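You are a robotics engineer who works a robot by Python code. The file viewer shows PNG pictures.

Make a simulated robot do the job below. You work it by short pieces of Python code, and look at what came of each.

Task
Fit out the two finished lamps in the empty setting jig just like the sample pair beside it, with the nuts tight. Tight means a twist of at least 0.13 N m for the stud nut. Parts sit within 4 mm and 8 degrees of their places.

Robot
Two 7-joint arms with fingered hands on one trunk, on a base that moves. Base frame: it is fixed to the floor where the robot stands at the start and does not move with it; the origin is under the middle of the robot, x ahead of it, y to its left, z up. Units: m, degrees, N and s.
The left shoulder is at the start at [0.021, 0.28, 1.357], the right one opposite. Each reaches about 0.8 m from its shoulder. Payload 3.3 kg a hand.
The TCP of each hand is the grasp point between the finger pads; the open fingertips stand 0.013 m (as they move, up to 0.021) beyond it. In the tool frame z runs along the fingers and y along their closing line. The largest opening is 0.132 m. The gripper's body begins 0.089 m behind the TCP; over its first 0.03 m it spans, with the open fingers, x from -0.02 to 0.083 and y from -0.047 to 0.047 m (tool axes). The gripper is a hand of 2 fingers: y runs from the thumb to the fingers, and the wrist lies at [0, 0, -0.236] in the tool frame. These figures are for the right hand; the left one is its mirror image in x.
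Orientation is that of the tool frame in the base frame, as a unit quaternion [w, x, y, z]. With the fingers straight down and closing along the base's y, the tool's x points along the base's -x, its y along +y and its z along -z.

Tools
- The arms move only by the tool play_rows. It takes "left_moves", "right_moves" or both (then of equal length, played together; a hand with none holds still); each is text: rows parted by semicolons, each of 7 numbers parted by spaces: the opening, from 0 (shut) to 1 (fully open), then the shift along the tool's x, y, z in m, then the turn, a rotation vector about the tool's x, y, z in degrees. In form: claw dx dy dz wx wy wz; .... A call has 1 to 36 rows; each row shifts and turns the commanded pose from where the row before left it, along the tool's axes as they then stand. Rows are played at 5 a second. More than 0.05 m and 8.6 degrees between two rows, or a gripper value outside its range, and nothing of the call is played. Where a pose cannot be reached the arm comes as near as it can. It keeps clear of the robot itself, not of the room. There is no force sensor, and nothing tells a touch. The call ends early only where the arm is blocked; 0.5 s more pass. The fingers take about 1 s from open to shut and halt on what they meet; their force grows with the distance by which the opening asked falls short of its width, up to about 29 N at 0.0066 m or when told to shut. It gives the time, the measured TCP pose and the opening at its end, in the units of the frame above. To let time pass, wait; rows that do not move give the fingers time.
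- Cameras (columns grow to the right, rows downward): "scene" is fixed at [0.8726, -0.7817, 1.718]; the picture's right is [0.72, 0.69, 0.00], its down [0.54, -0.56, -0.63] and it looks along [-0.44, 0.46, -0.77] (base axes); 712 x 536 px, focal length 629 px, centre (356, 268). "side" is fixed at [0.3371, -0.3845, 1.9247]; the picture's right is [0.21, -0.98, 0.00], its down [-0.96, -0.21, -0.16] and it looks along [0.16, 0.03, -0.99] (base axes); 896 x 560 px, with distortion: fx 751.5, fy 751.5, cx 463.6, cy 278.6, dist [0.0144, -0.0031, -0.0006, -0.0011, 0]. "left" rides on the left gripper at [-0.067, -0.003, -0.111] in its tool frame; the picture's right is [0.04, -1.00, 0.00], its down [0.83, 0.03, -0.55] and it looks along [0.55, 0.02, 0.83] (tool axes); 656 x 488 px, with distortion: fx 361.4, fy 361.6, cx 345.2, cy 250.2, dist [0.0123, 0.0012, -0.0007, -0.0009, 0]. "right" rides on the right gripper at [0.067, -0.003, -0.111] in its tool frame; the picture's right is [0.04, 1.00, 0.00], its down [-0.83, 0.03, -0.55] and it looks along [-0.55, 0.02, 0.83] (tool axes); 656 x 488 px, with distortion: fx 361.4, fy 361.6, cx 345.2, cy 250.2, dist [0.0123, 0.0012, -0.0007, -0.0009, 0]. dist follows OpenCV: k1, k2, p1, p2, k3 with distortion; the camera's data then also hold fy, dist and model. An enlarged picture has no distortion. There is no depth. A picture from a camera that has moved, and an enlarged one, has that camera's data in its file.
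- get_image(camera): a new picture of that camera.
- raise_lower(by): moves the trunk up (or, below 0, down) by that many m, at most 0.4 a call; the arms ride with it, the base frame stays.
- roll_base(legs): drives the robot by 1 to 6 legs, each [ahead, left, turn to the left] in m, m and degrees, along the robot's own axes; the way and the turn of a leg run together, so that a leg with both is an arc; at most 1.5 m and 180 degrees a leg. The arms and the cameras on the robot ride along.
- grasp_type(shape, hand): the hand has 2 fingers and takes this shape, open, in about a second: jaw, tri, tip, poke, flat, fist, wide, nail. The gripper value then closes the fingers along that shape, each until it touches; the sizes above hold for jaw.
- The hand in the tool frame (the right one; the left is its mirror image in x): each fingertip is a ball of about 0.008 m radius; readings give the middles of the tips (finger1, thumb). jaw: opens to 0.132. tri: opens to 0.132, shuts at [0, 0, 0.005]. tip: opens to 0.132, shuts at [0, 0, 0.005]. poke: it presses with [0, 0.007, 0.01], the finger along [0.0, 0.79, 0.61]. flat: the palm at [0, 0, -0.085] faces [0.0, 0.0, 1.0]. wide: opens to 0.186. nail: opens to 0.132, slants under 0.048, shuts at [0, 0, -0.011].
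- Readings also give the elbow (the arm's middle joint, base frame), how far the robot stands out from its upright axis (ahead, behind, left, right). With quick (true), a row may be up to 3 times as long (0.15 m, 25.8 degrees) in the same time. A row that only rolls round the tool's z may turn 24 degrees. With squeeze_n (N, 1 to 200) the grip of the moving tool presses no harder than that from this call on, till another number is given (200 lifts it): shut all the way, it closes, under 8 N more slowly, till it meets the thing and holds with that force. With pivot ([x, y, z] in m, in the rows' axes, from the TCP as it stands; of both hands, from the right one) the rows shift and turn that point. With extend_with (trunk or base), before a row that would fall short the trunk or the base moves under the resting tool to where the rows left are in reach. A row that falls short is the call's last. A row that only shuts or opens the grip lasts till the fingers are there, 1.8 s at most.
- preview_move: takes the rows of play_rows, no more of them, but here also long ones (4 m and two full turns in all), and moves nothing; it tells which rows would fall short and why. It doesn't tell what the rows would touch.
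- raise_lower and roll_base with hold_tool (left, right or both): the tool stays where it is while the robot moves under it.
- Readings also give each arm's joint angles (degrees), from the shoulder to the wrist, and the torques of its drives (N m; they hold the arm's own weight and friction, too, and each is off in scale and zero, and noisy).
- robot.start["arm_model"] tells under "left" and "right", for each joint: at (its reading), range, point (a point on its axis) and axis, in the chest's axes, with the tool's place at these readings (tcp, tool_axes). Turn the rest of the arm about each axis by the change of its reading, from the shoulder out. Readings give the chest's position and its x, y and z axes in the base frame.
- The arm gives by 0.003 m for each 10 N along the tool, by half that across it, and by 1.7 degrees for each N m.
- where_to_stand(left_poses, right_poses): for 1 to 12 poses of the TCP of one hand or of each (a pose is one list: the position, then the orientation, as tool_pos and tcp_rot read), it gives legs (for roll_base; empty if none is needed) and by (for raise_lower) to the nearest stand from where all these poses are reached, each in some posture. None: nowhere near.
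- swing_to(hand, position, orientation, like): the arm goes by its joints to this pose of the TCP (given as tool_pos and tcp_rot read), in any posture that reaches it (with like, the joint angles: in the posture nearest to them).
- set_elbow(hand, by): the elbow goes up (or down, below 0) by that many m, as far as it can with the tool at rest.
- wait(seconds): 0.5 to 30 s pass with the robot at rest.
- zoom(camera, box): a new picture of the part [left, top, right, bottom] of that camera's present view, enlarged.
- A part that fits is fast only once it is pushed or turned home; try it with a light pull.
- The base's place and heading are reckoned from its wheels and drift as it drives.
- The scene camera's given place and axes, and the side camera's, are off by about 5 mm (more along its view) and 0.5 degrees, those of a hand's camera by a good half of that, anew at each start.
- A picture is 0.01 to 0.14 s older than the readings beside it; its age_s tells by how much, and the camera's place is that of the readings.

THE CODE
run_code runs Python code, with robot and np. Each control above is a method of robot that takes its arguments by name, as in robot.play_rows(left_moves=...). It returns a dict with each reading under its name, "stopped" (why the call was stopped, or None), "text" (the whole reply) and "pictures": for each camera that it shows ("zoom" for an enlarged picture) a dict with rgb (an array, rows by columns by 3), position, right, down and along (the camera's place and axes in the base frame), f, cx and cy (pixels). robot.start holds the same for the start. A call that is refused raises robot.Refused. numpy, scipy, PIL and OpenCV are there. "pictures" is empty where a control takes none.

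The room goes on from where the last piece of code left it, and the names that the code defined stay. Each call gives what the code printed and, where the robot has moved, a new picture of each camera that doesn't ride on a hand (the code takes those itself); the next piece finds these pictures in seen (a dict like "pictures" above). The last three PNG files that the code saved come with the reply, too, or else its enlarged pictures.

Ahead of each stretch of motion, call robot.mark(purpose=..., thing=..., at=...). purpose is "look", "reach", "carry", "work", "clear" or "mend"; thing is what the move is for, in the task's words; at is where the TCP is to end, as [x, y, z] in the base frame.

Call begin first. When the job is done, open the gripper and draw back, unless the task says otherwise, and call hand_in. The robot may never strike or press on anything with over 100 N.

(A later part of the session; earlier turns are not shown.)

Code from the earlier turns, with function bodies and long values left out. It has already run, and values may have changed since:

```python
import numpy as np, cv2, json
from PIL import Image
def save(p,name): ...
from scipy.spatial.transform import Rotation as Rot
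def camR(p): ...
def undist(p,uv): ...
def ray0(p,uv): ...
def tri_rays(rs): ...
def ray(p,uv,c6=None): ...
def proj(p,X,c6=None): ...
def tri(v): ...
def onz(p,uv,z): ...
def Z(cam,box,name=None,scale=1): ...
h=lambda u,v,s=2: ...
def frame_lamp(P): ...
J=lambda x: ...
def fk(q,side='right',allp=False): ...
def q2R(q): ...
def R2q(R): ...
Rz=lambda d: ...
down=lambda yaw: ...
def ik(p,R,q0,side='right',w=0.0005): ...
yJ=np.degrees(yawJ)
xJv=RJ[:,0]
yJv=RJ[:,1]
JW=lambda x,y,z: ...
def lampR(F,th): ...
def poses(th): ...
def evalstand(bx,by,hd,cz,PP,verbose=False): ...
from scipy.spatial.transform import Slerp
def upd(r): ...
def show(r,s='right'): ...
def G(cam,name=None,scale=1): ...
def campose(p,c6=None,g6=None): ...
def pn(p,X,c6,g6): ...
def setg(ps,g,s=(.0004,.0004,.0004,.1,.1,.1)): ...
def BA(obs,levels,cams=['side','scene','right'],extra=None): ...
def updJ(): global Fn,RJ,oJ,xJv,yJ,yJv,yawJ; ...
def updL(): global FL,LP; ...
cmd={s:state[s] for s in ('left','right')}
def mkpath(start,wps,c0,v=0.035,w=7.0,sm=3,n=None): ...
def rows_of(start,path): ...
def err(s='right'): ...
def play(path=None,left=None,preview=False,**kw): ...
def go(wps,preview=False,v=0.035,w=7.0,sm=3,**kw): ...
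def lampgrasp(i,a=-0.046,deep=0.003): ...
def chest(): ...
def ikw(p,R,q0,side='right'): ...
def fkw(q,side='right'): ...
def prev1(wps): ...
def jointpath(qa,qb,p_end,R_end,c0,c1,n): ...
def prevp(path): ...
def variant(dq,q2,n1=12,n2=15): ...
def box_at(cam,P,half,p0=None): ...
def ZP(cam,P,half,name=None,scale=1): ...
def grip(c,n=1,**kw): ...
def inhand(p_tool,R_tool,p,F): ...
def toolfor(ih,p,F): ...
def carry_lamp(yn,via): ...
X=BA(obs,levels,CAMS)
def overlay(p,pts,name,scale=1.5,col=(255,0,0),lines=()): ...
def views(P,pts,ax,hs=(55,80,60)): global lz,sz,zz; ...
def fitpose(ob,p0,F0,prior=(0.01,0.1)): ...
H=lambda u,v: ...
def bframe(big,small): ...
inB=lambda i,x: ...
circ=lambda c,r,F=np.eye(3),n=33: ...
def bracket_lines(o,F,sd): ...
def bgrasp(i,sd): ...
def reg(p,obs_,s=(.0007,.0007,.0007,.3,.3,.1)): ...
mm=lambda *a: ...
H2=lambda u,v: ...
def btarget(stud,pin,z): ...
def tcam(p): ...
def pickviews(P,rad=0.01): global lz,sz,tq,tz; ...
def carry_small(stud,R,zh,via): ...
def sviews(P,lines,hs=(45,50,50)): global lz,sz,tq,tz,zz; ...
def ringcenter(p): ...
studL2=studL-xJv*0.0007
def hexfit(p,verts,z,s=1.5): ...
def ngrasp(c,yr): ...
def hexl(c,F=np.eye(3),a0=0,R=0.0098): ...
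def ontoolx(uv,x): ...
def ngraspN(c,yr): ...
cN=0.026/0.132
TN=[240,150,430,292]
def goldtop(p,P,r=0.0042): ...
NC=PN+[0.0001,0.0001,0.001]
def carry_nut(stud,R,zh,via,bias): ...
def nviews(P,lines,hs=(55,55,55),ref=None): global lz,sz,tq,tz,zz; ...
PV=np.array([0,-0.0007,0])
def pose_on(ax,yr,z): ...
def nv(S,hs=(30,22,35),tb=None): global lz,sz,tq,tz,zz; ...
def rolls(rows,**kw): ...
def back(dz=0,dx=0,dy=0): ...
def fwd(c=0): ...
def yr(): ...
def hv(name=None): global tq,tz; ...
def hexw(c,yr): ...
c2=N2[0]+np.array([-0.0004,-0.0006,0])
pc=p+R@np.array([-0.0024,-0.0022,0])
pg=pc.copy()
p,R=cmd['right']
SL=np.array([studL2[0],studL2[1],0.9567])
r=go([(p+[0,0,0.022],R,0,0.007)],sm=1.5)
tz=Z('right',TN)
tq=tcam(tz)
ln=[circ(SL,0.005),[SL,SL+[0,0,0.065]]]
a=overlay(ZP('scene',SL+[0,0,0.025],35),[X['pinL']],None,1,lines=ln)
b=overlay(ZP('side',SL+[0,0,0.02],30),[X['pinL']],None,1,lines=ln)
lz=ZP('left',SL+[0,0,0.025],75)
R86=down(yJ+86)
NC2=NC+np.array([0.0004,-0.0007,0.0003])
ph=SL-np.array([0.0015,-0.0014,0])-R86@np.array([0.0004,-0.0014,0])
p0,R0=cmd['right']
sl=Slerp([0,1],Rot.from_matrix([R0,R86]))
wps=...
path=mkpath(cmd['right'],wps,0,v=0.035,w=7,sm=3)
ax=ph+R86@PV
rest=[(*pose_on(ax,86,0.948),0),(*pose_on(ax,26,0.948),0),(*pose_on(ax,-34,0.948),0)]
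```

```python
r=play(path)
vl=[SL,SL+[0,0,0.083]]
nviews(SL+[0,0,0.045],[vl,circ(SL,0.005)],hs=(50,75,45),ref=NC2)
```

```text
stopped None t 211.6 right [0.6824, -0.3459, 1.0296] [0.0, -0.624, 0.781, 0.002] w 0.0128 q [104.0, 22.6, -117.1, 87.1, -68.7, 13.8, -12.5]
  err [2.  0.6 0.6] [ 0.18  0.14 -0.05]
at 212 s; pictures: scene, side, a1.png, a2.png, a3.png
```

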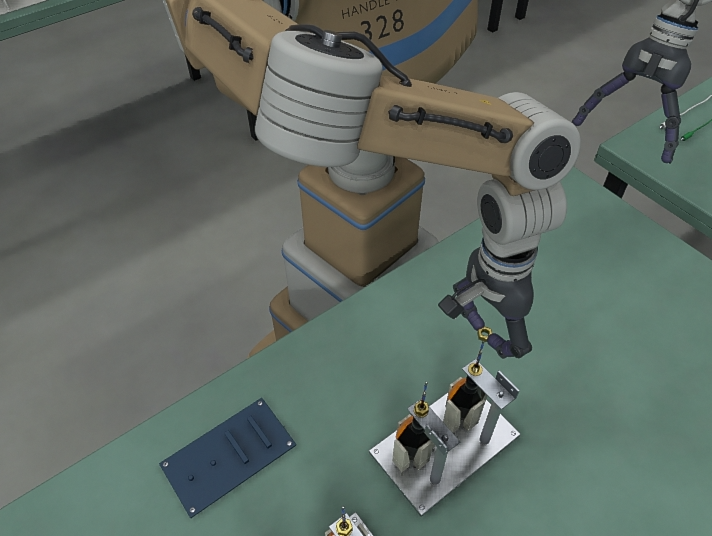

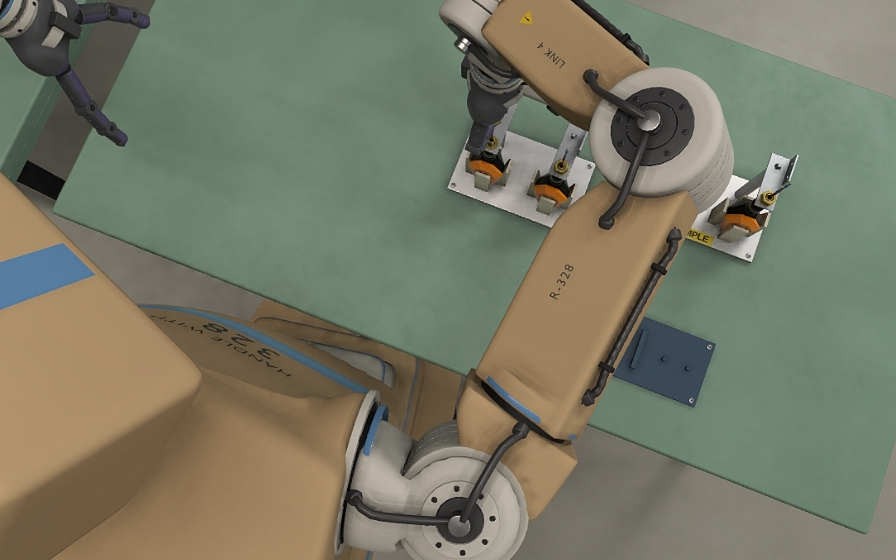

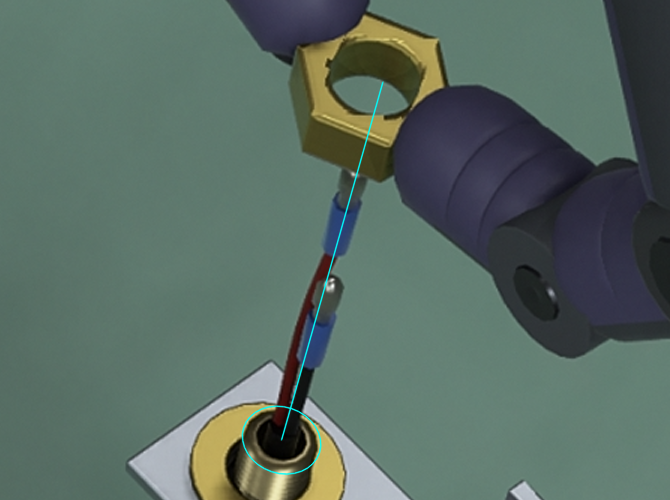

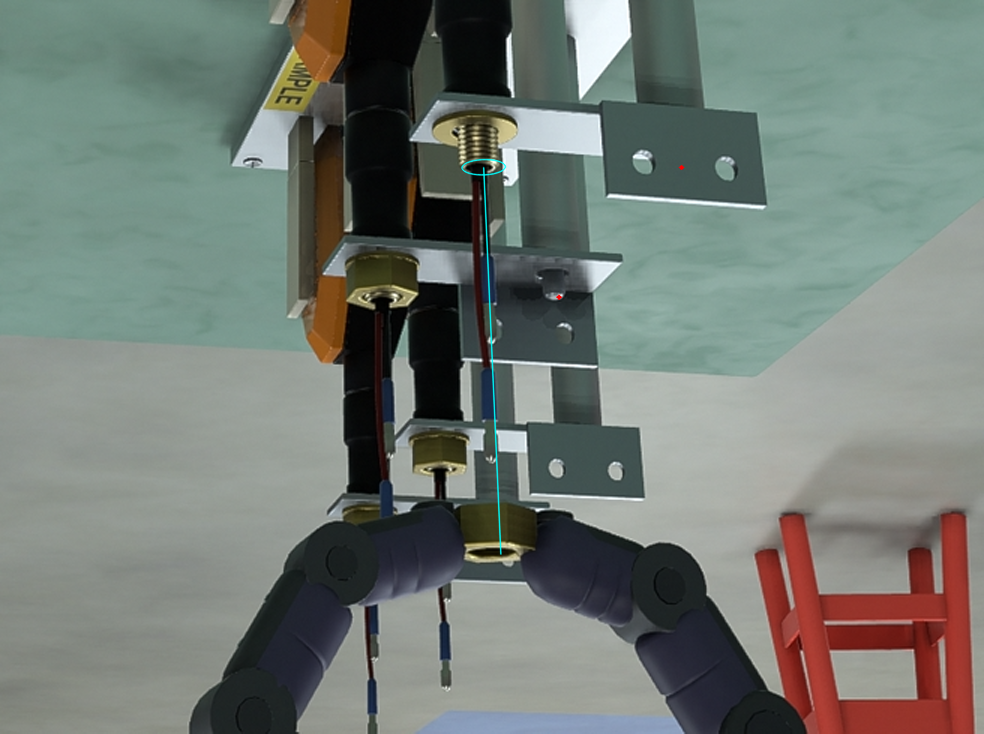

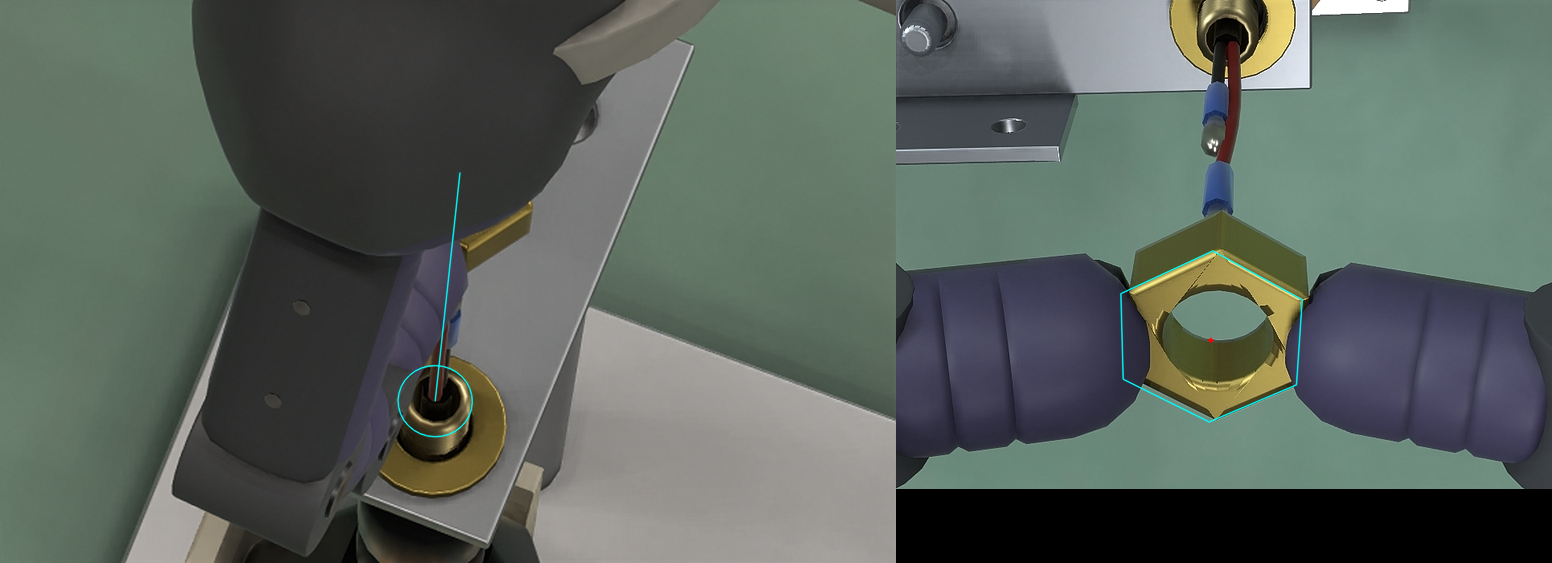

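```python
T=SL+[0,0,0.083]
sz=ZP('scene',T-[0,0,0.008],16);overlay(sz,[T],'a1.png',1.5,lines=[vl,hexl(T,np.eye(3),yJ+86)])
lz=ZP('left',T-[0,0,0.012],30);Image.fromarray(np.ascontiguousarray(overlay(lz,[T],None,1.5,lines=[vl])[::-1,::-1])).save('a2.png')
tz=Z('right',TN);tq=tcam(tz);overlay(tq,[NC],'a3.png',1.5,lines=[hexl(NC)]);
```

```text
at 212 s; pictures: a1.png, a2.png, a3.png
```

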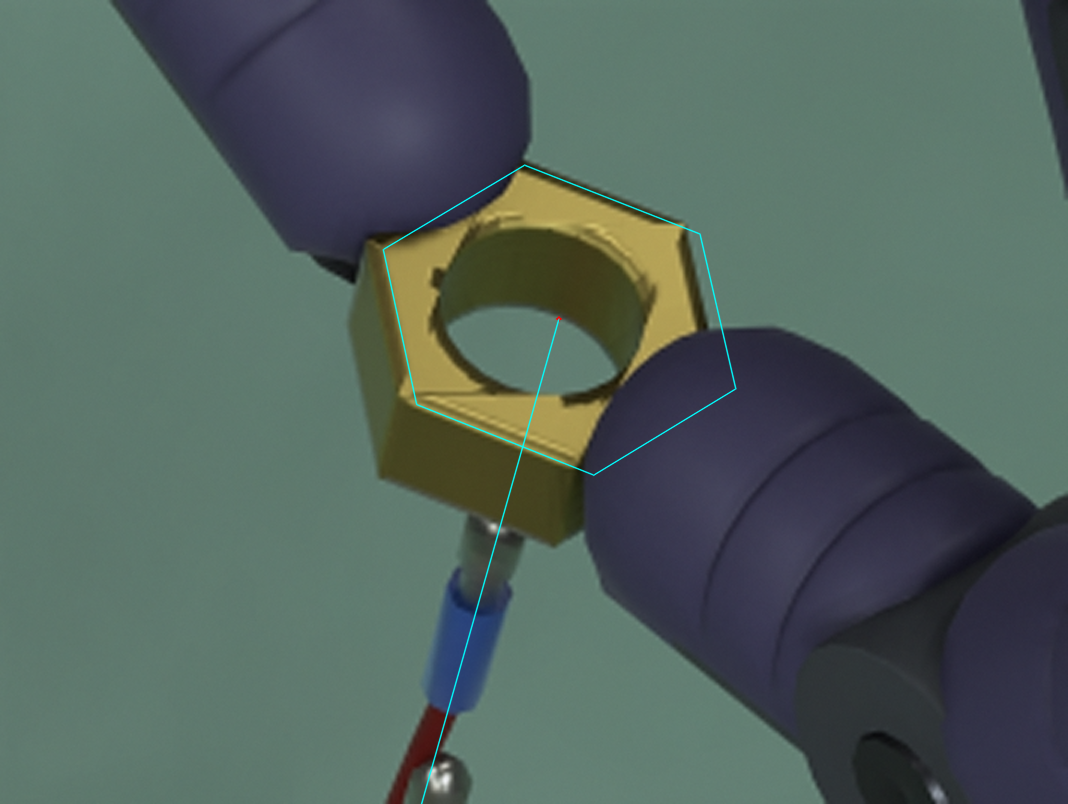

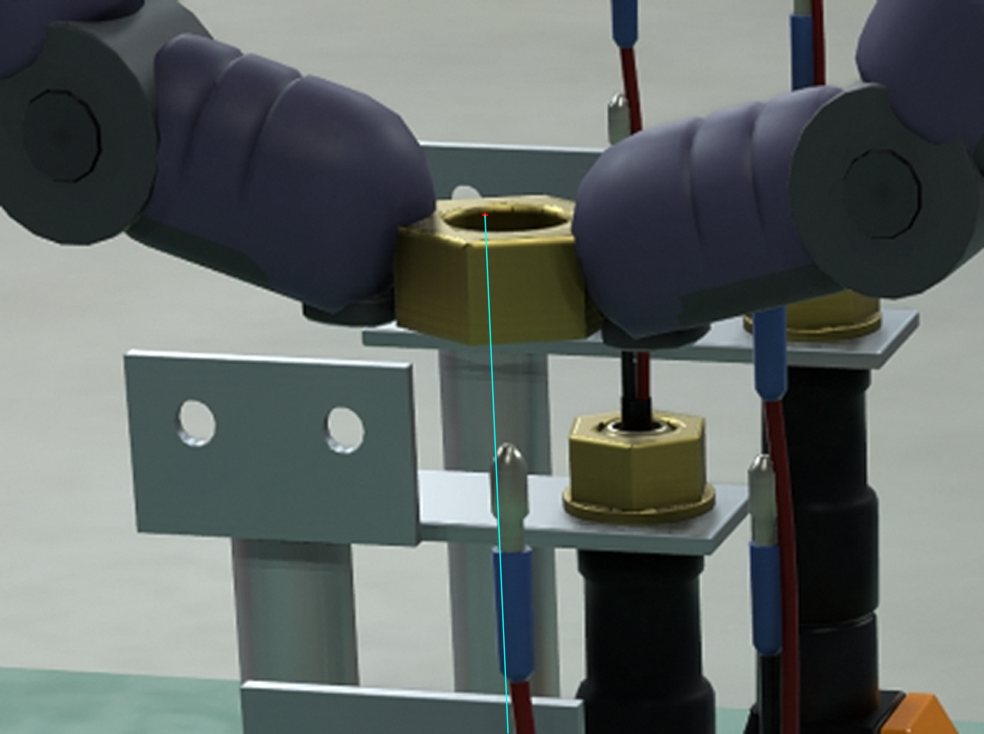

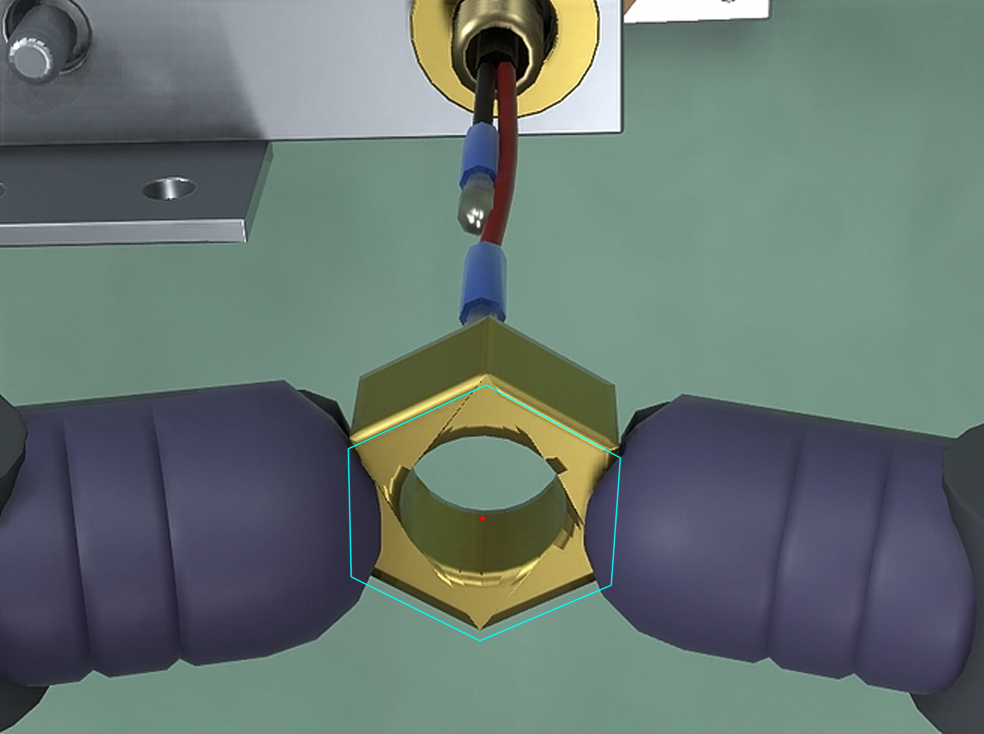

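```python
p,R=cmd['right']
p1=p+xJv*0.0007+yJv*0.0003+[0,0,-0.005]
p2=p1.copy();p2[2]=0.9575
robot.mark(purpose='carry',thing='nut onto the left lamp',at=[float(x) for x in p2])
r=go([(p1,R,0,0.006),(p2+[0,0,0.012],R,0,0.012),(p2,R,0,0.007)],sm=2);print(r['right_joint torques'])
nv(SL,hs=(25,28,35))
```

```text
stopped None t 213.7 right [0.6821, -0.3455, 0.9581] [0.0, -0.624, 0.781, 0.002] w 0.0128 q [95.8, 20.2, -121.7, 82.0, -60.9, 9.2, -13.9]
  err [0.9 0.8 0.6] [ 0.18  0.14 -0.05]
[14.51, -0.55, 4.03, -0.22, -0.08, -0.1, 0.1]
at 214 s; pictures: scene, side, a1.png, a2.png, a3.png
```

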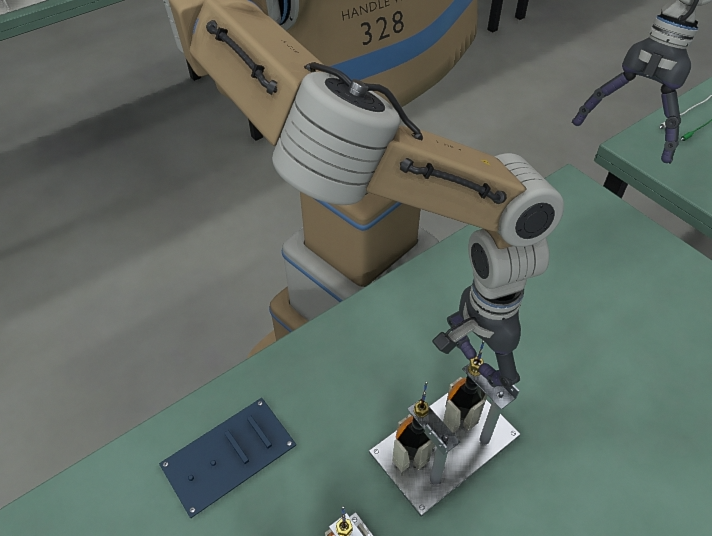

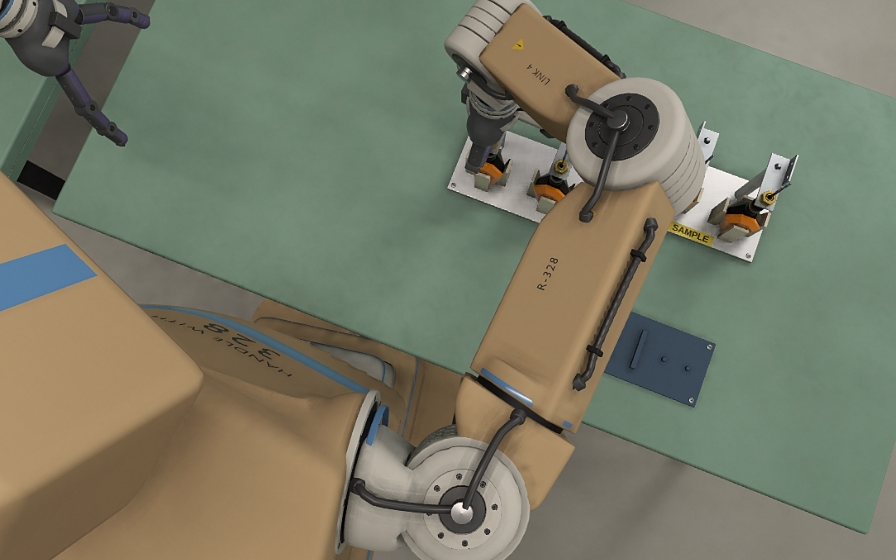

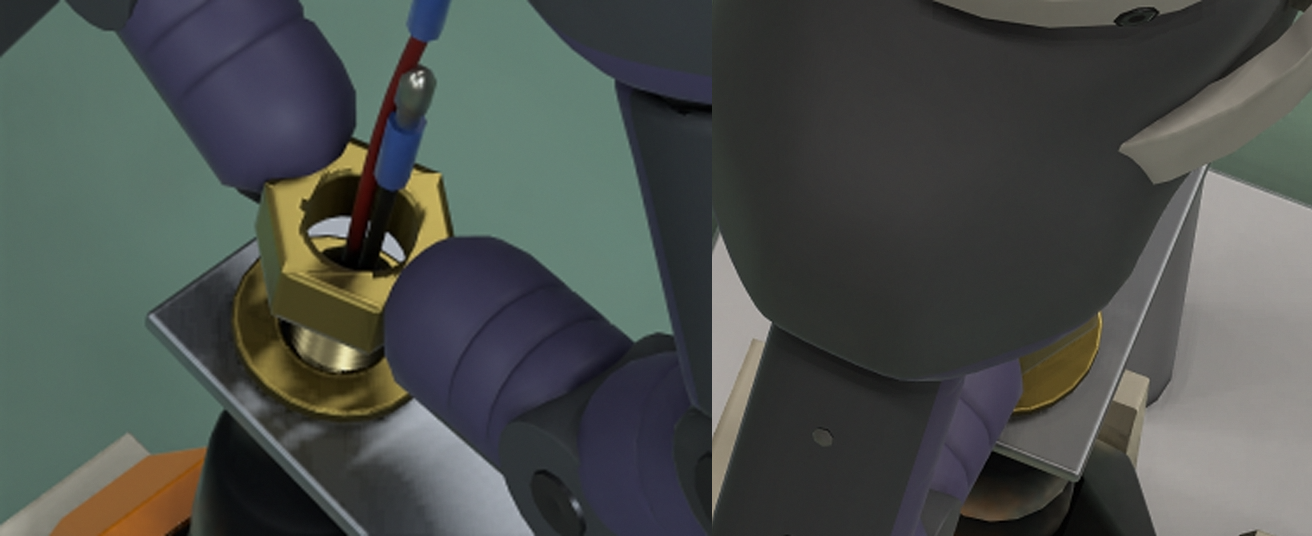

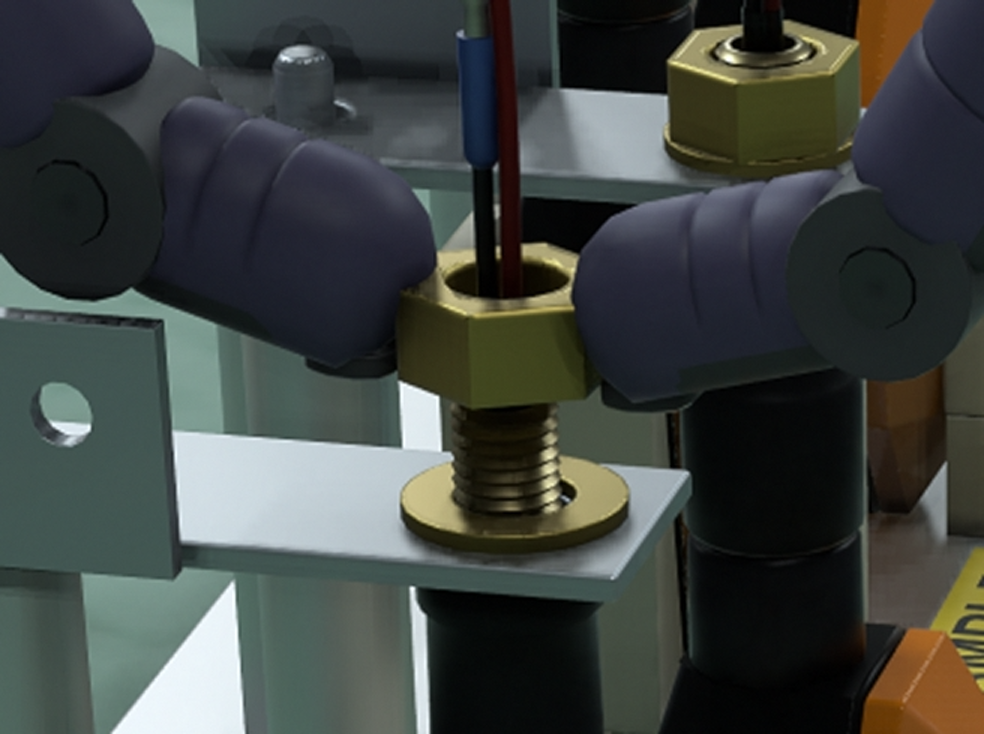

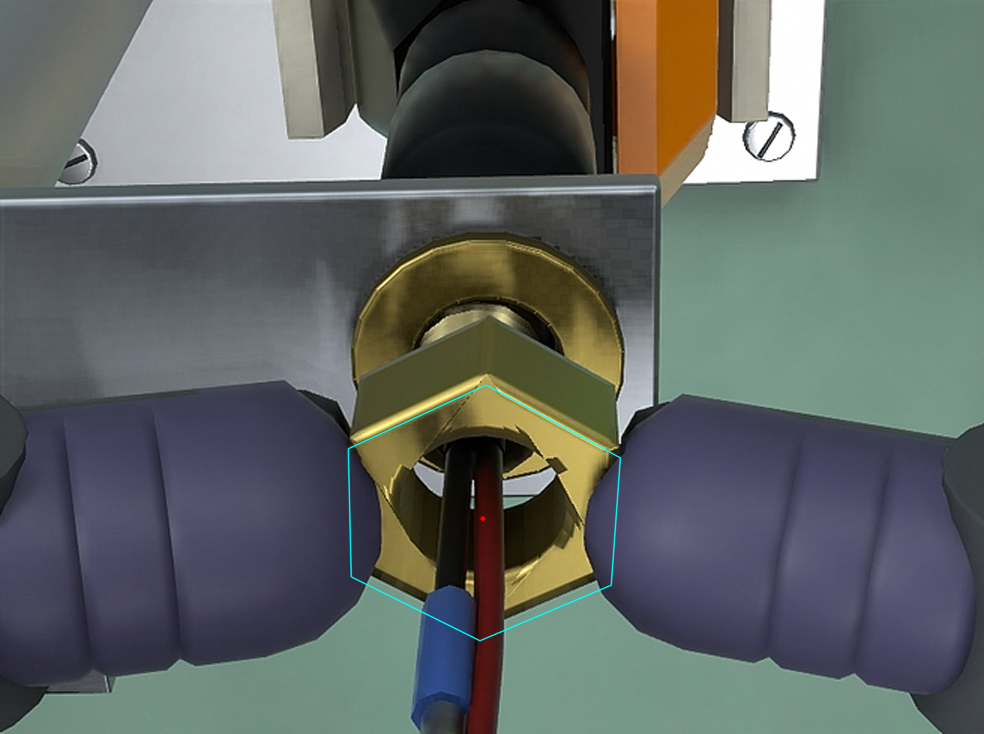

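```python
p,R=cmd['right'];d=R.T@(xJv*0.0006)
robot.mark(purpose='work',thing='start the nut on the left lamp stud',at=[float(p[0]),float(p[1]),0.952])
rows=[(0,d[0],d[1],0.0015,0),(0,0,0,0.002,0),(0,0,0,0.0012,0),(0,0,0,0.0004,6),(0,0,0,0.0003,8)]+[(0,0,0,0,w) for w in (14,18,20,20,18,11,5)]
r=rolls(rows);print(yr(),cmd['right'][0])
nv(SL,hs=(25,28,35))
```

```text
stopped None t 216.5 right [0.6833, -0.3457, 0.9528] [-0.001, 0.362, 0.932, 0.001] w 0.0131 q [88.0, 22.5, -107.4, 77.7, -71.5, 1.8, 98.9]
  err [0.4 0.3 0.7] [0.15 0.07 0.25] tq [14.0, -0.16, 4.57, 0.53, -0.23, 0.0, 0.08]
-33.99999999999999 [ 0.6829 -0.346   0.9521]
at 216 s; pictures: scene, side, a1.png, a2.png, a3.png
```

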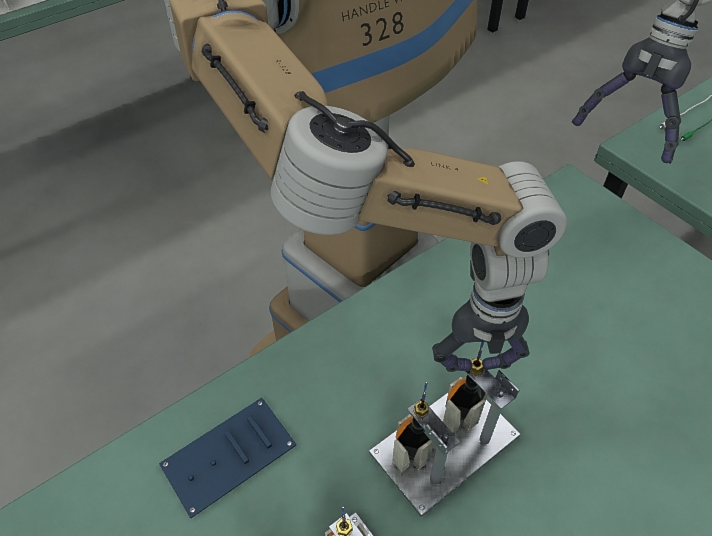

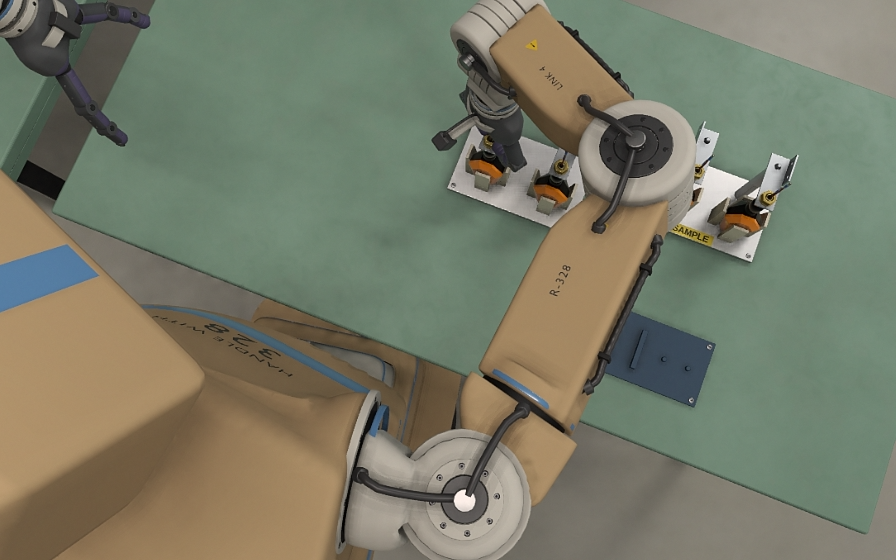

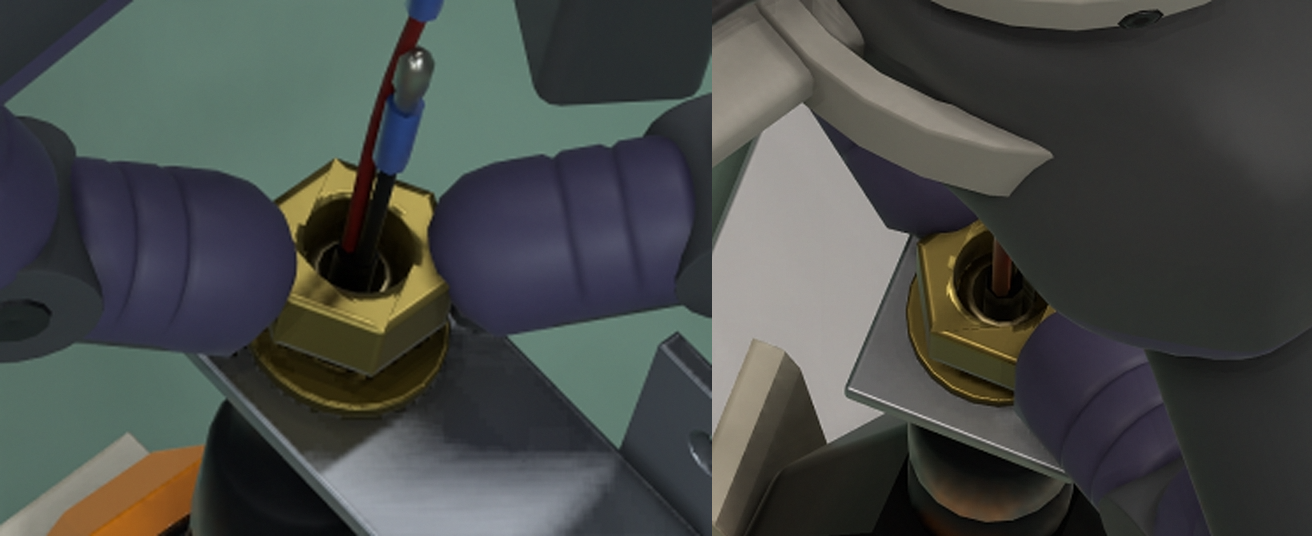

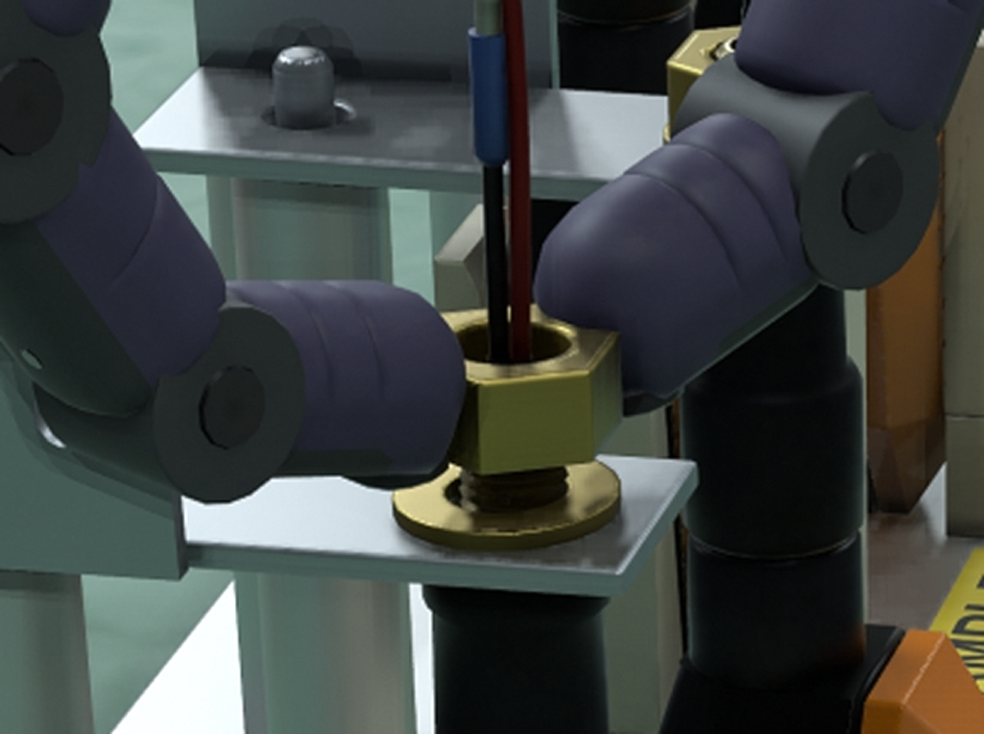

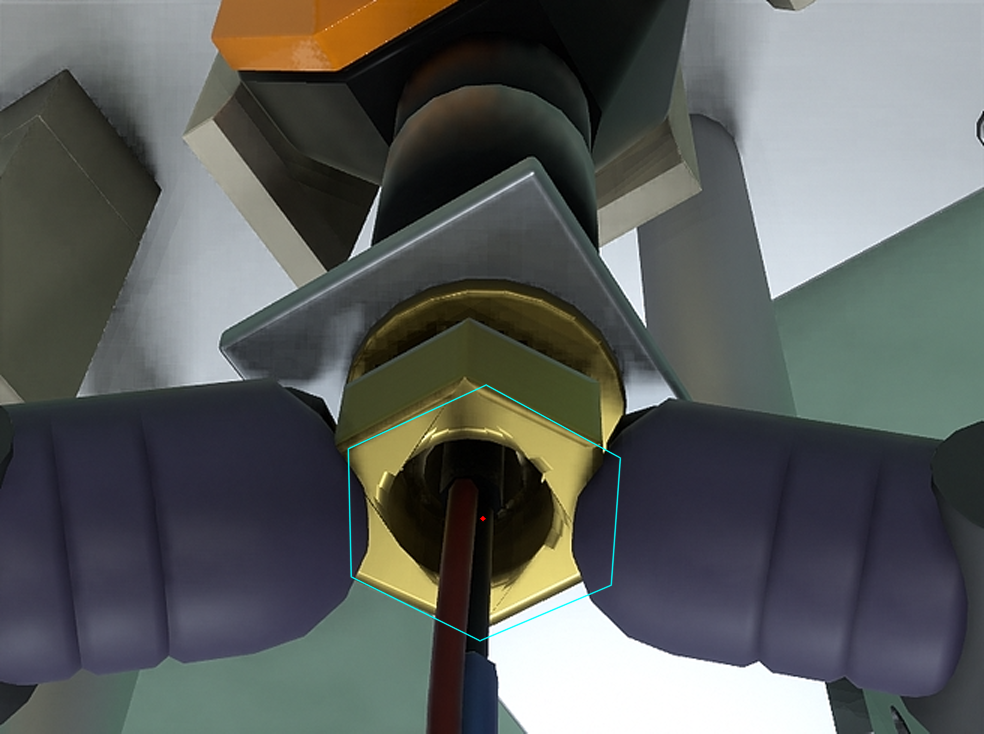

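```python
robot.mark(purpose='work',thing='run the nut down the left lamp stud',at=[float(x) for x in cmd['right'][0]])
r=rolls(back(0.0005,0,-0.0004)+fwd()+back(0.0005)+fwd(),squeeze_n=8)
if not r['stopped']: r=rolls(back(0.0005)+fwd()+back(0.0005)+fwd())
print(yr(),cmd['right'][0])
nv(SL,hs=(25,28,35))
```

```text
stopped None t 225.3 right [0.6827, -0.3464, 0.9509] [-0.001, 0.362, 0.932, -0.001] w 0.0133 q [87.8, 22.1, -108.2, 77.2, -70.9, 2.0, 98.8]
  err [ 0.1 -0.1 -0.2] [-0.07  0.15  0.25] tq [14.98, -1.32, 4.73, 0.02, -0.14, 0.09, 0.1]
stopped None t 233.7 right [0.6828, -0.346, 0.9505] [-0.003, 0.366, 0.93, -0.002] w 0.0143 q [87.5, 22.1, -106.7, 76.8, -72.4, 1.6, 98.8]
  err [0.2 0.3 0.4] [-0.09  0.4  -0.26] tq [14.97, -0.99, 4.34, 0.06, -0.17, 0.18, 0.03]
-33.99999999999999 [ 0.6826 -0.3463  0.9501]
at 234 s; pictures: scene, side, a1.png, a2.png, a3.png
```

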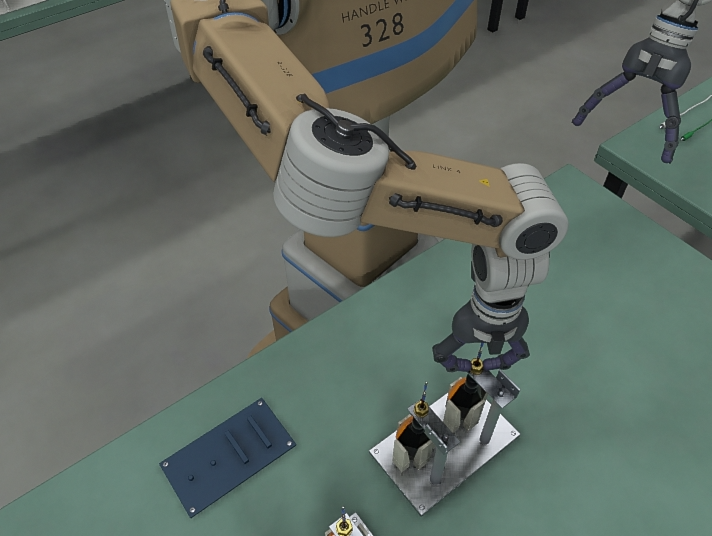

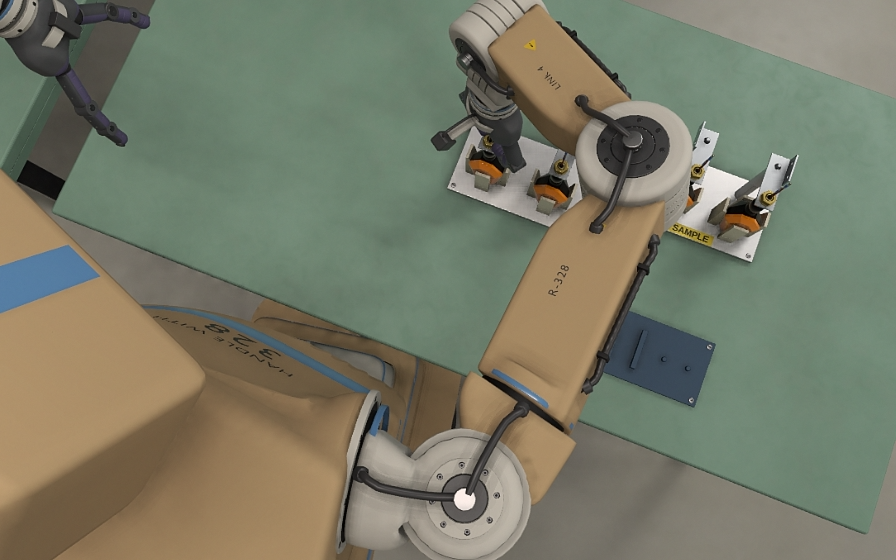

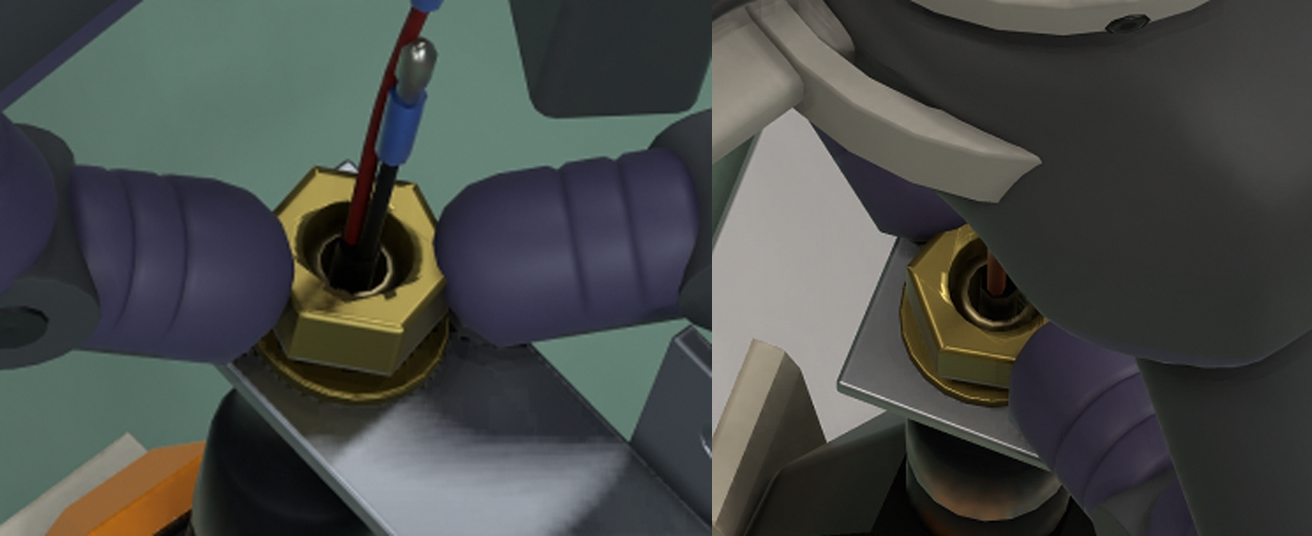

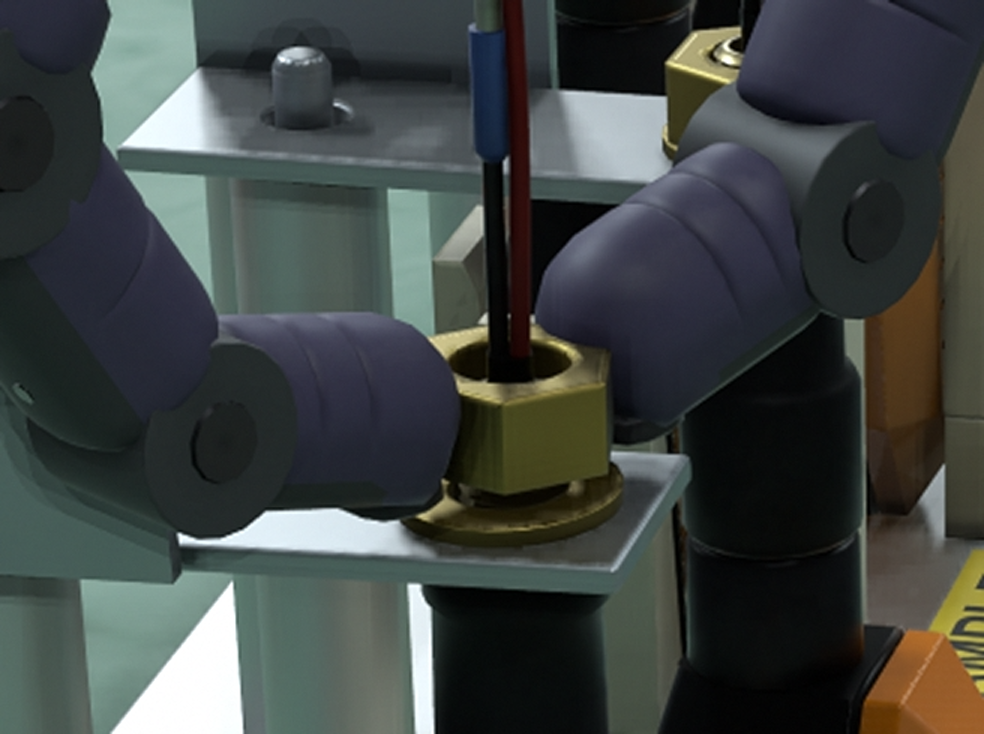

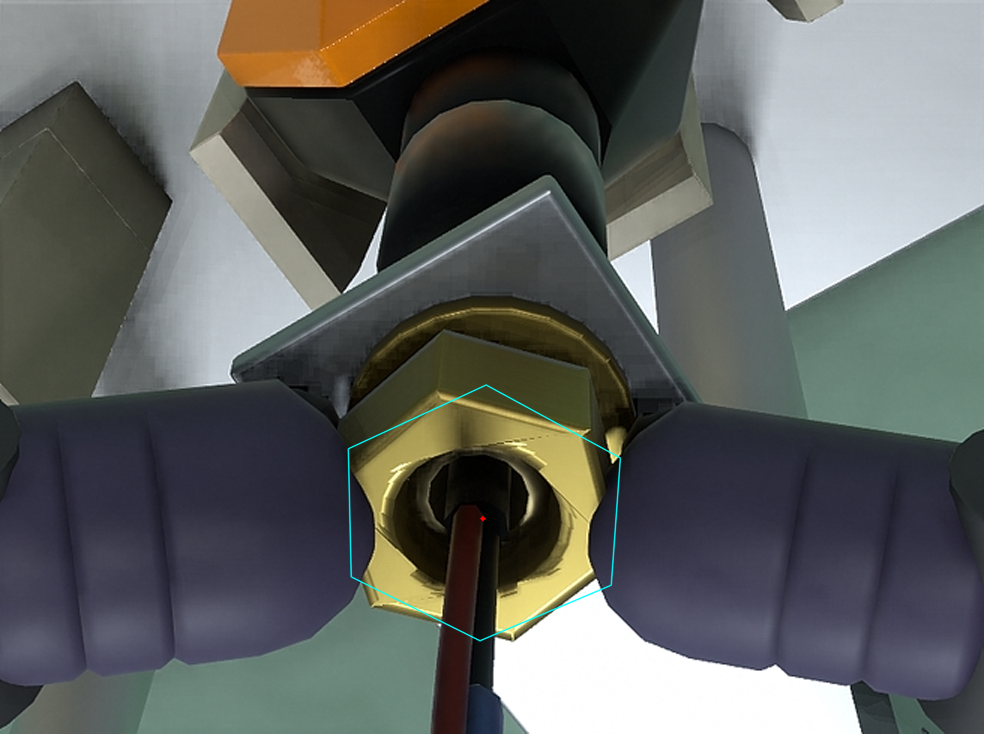

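```python
for i in range(3):
    r=rolls(back(0.00033)+fwd()+back(0.00033)+fwd(),squeeze_n=10)
    if r['stopped']: break
print(yr(),cmd['right'][0])
nv(SL,hs=(25,28,35))
```

```text
stopped None t 243.1 right [0.6829, -0.3464, 0.9504] [-0.002, 0.363, 0.932, -0.003] w 0.0132 q [87.5, 21.8, -108.1, 76.7, -71.0, 1.8, 98.6]
  err [ 0.3 -0.1  1. ] [-0.24  0.34  0.14] tq [15.56, -0.95, 4.53, 0.31, -0.23, -0.01, 0.0]
stopped None t 253.0 right [0.6826, -0.3464, 0.9491] [-0.001, 0.363, 0.932, -0.002] w 0.0136 q [86.9, 22.1, -106.7, 76.7, -71.8, 1.0, 98.3]
  err [-0.  -0.1  0.3] [-0.17  0.19  0.14] tq [14.31, -1.22, 4.14, 0.71, 0.18, 0.16, 0.03]
stopped None t 262.5 right [0.6833, -0.3459, 0.9489] [-0.002, 0.367, 0.93, -0.003] w 0.0114 q [86.9, 21.7, -106.9, 75.8, -71.9, 1.4, 98.3]
  err [0.7 0.4 0.8] [-0.24  0.34 -0.37] tq [13.72, -1.38, 4.34, 0.33, 0.08, 0.06, 0.09]
-34.00000000000002 [ 0.6826 -0.3463  0.9481]
at 262 s; pictures: scene, side, a1.png, a2.png, a3.png
```

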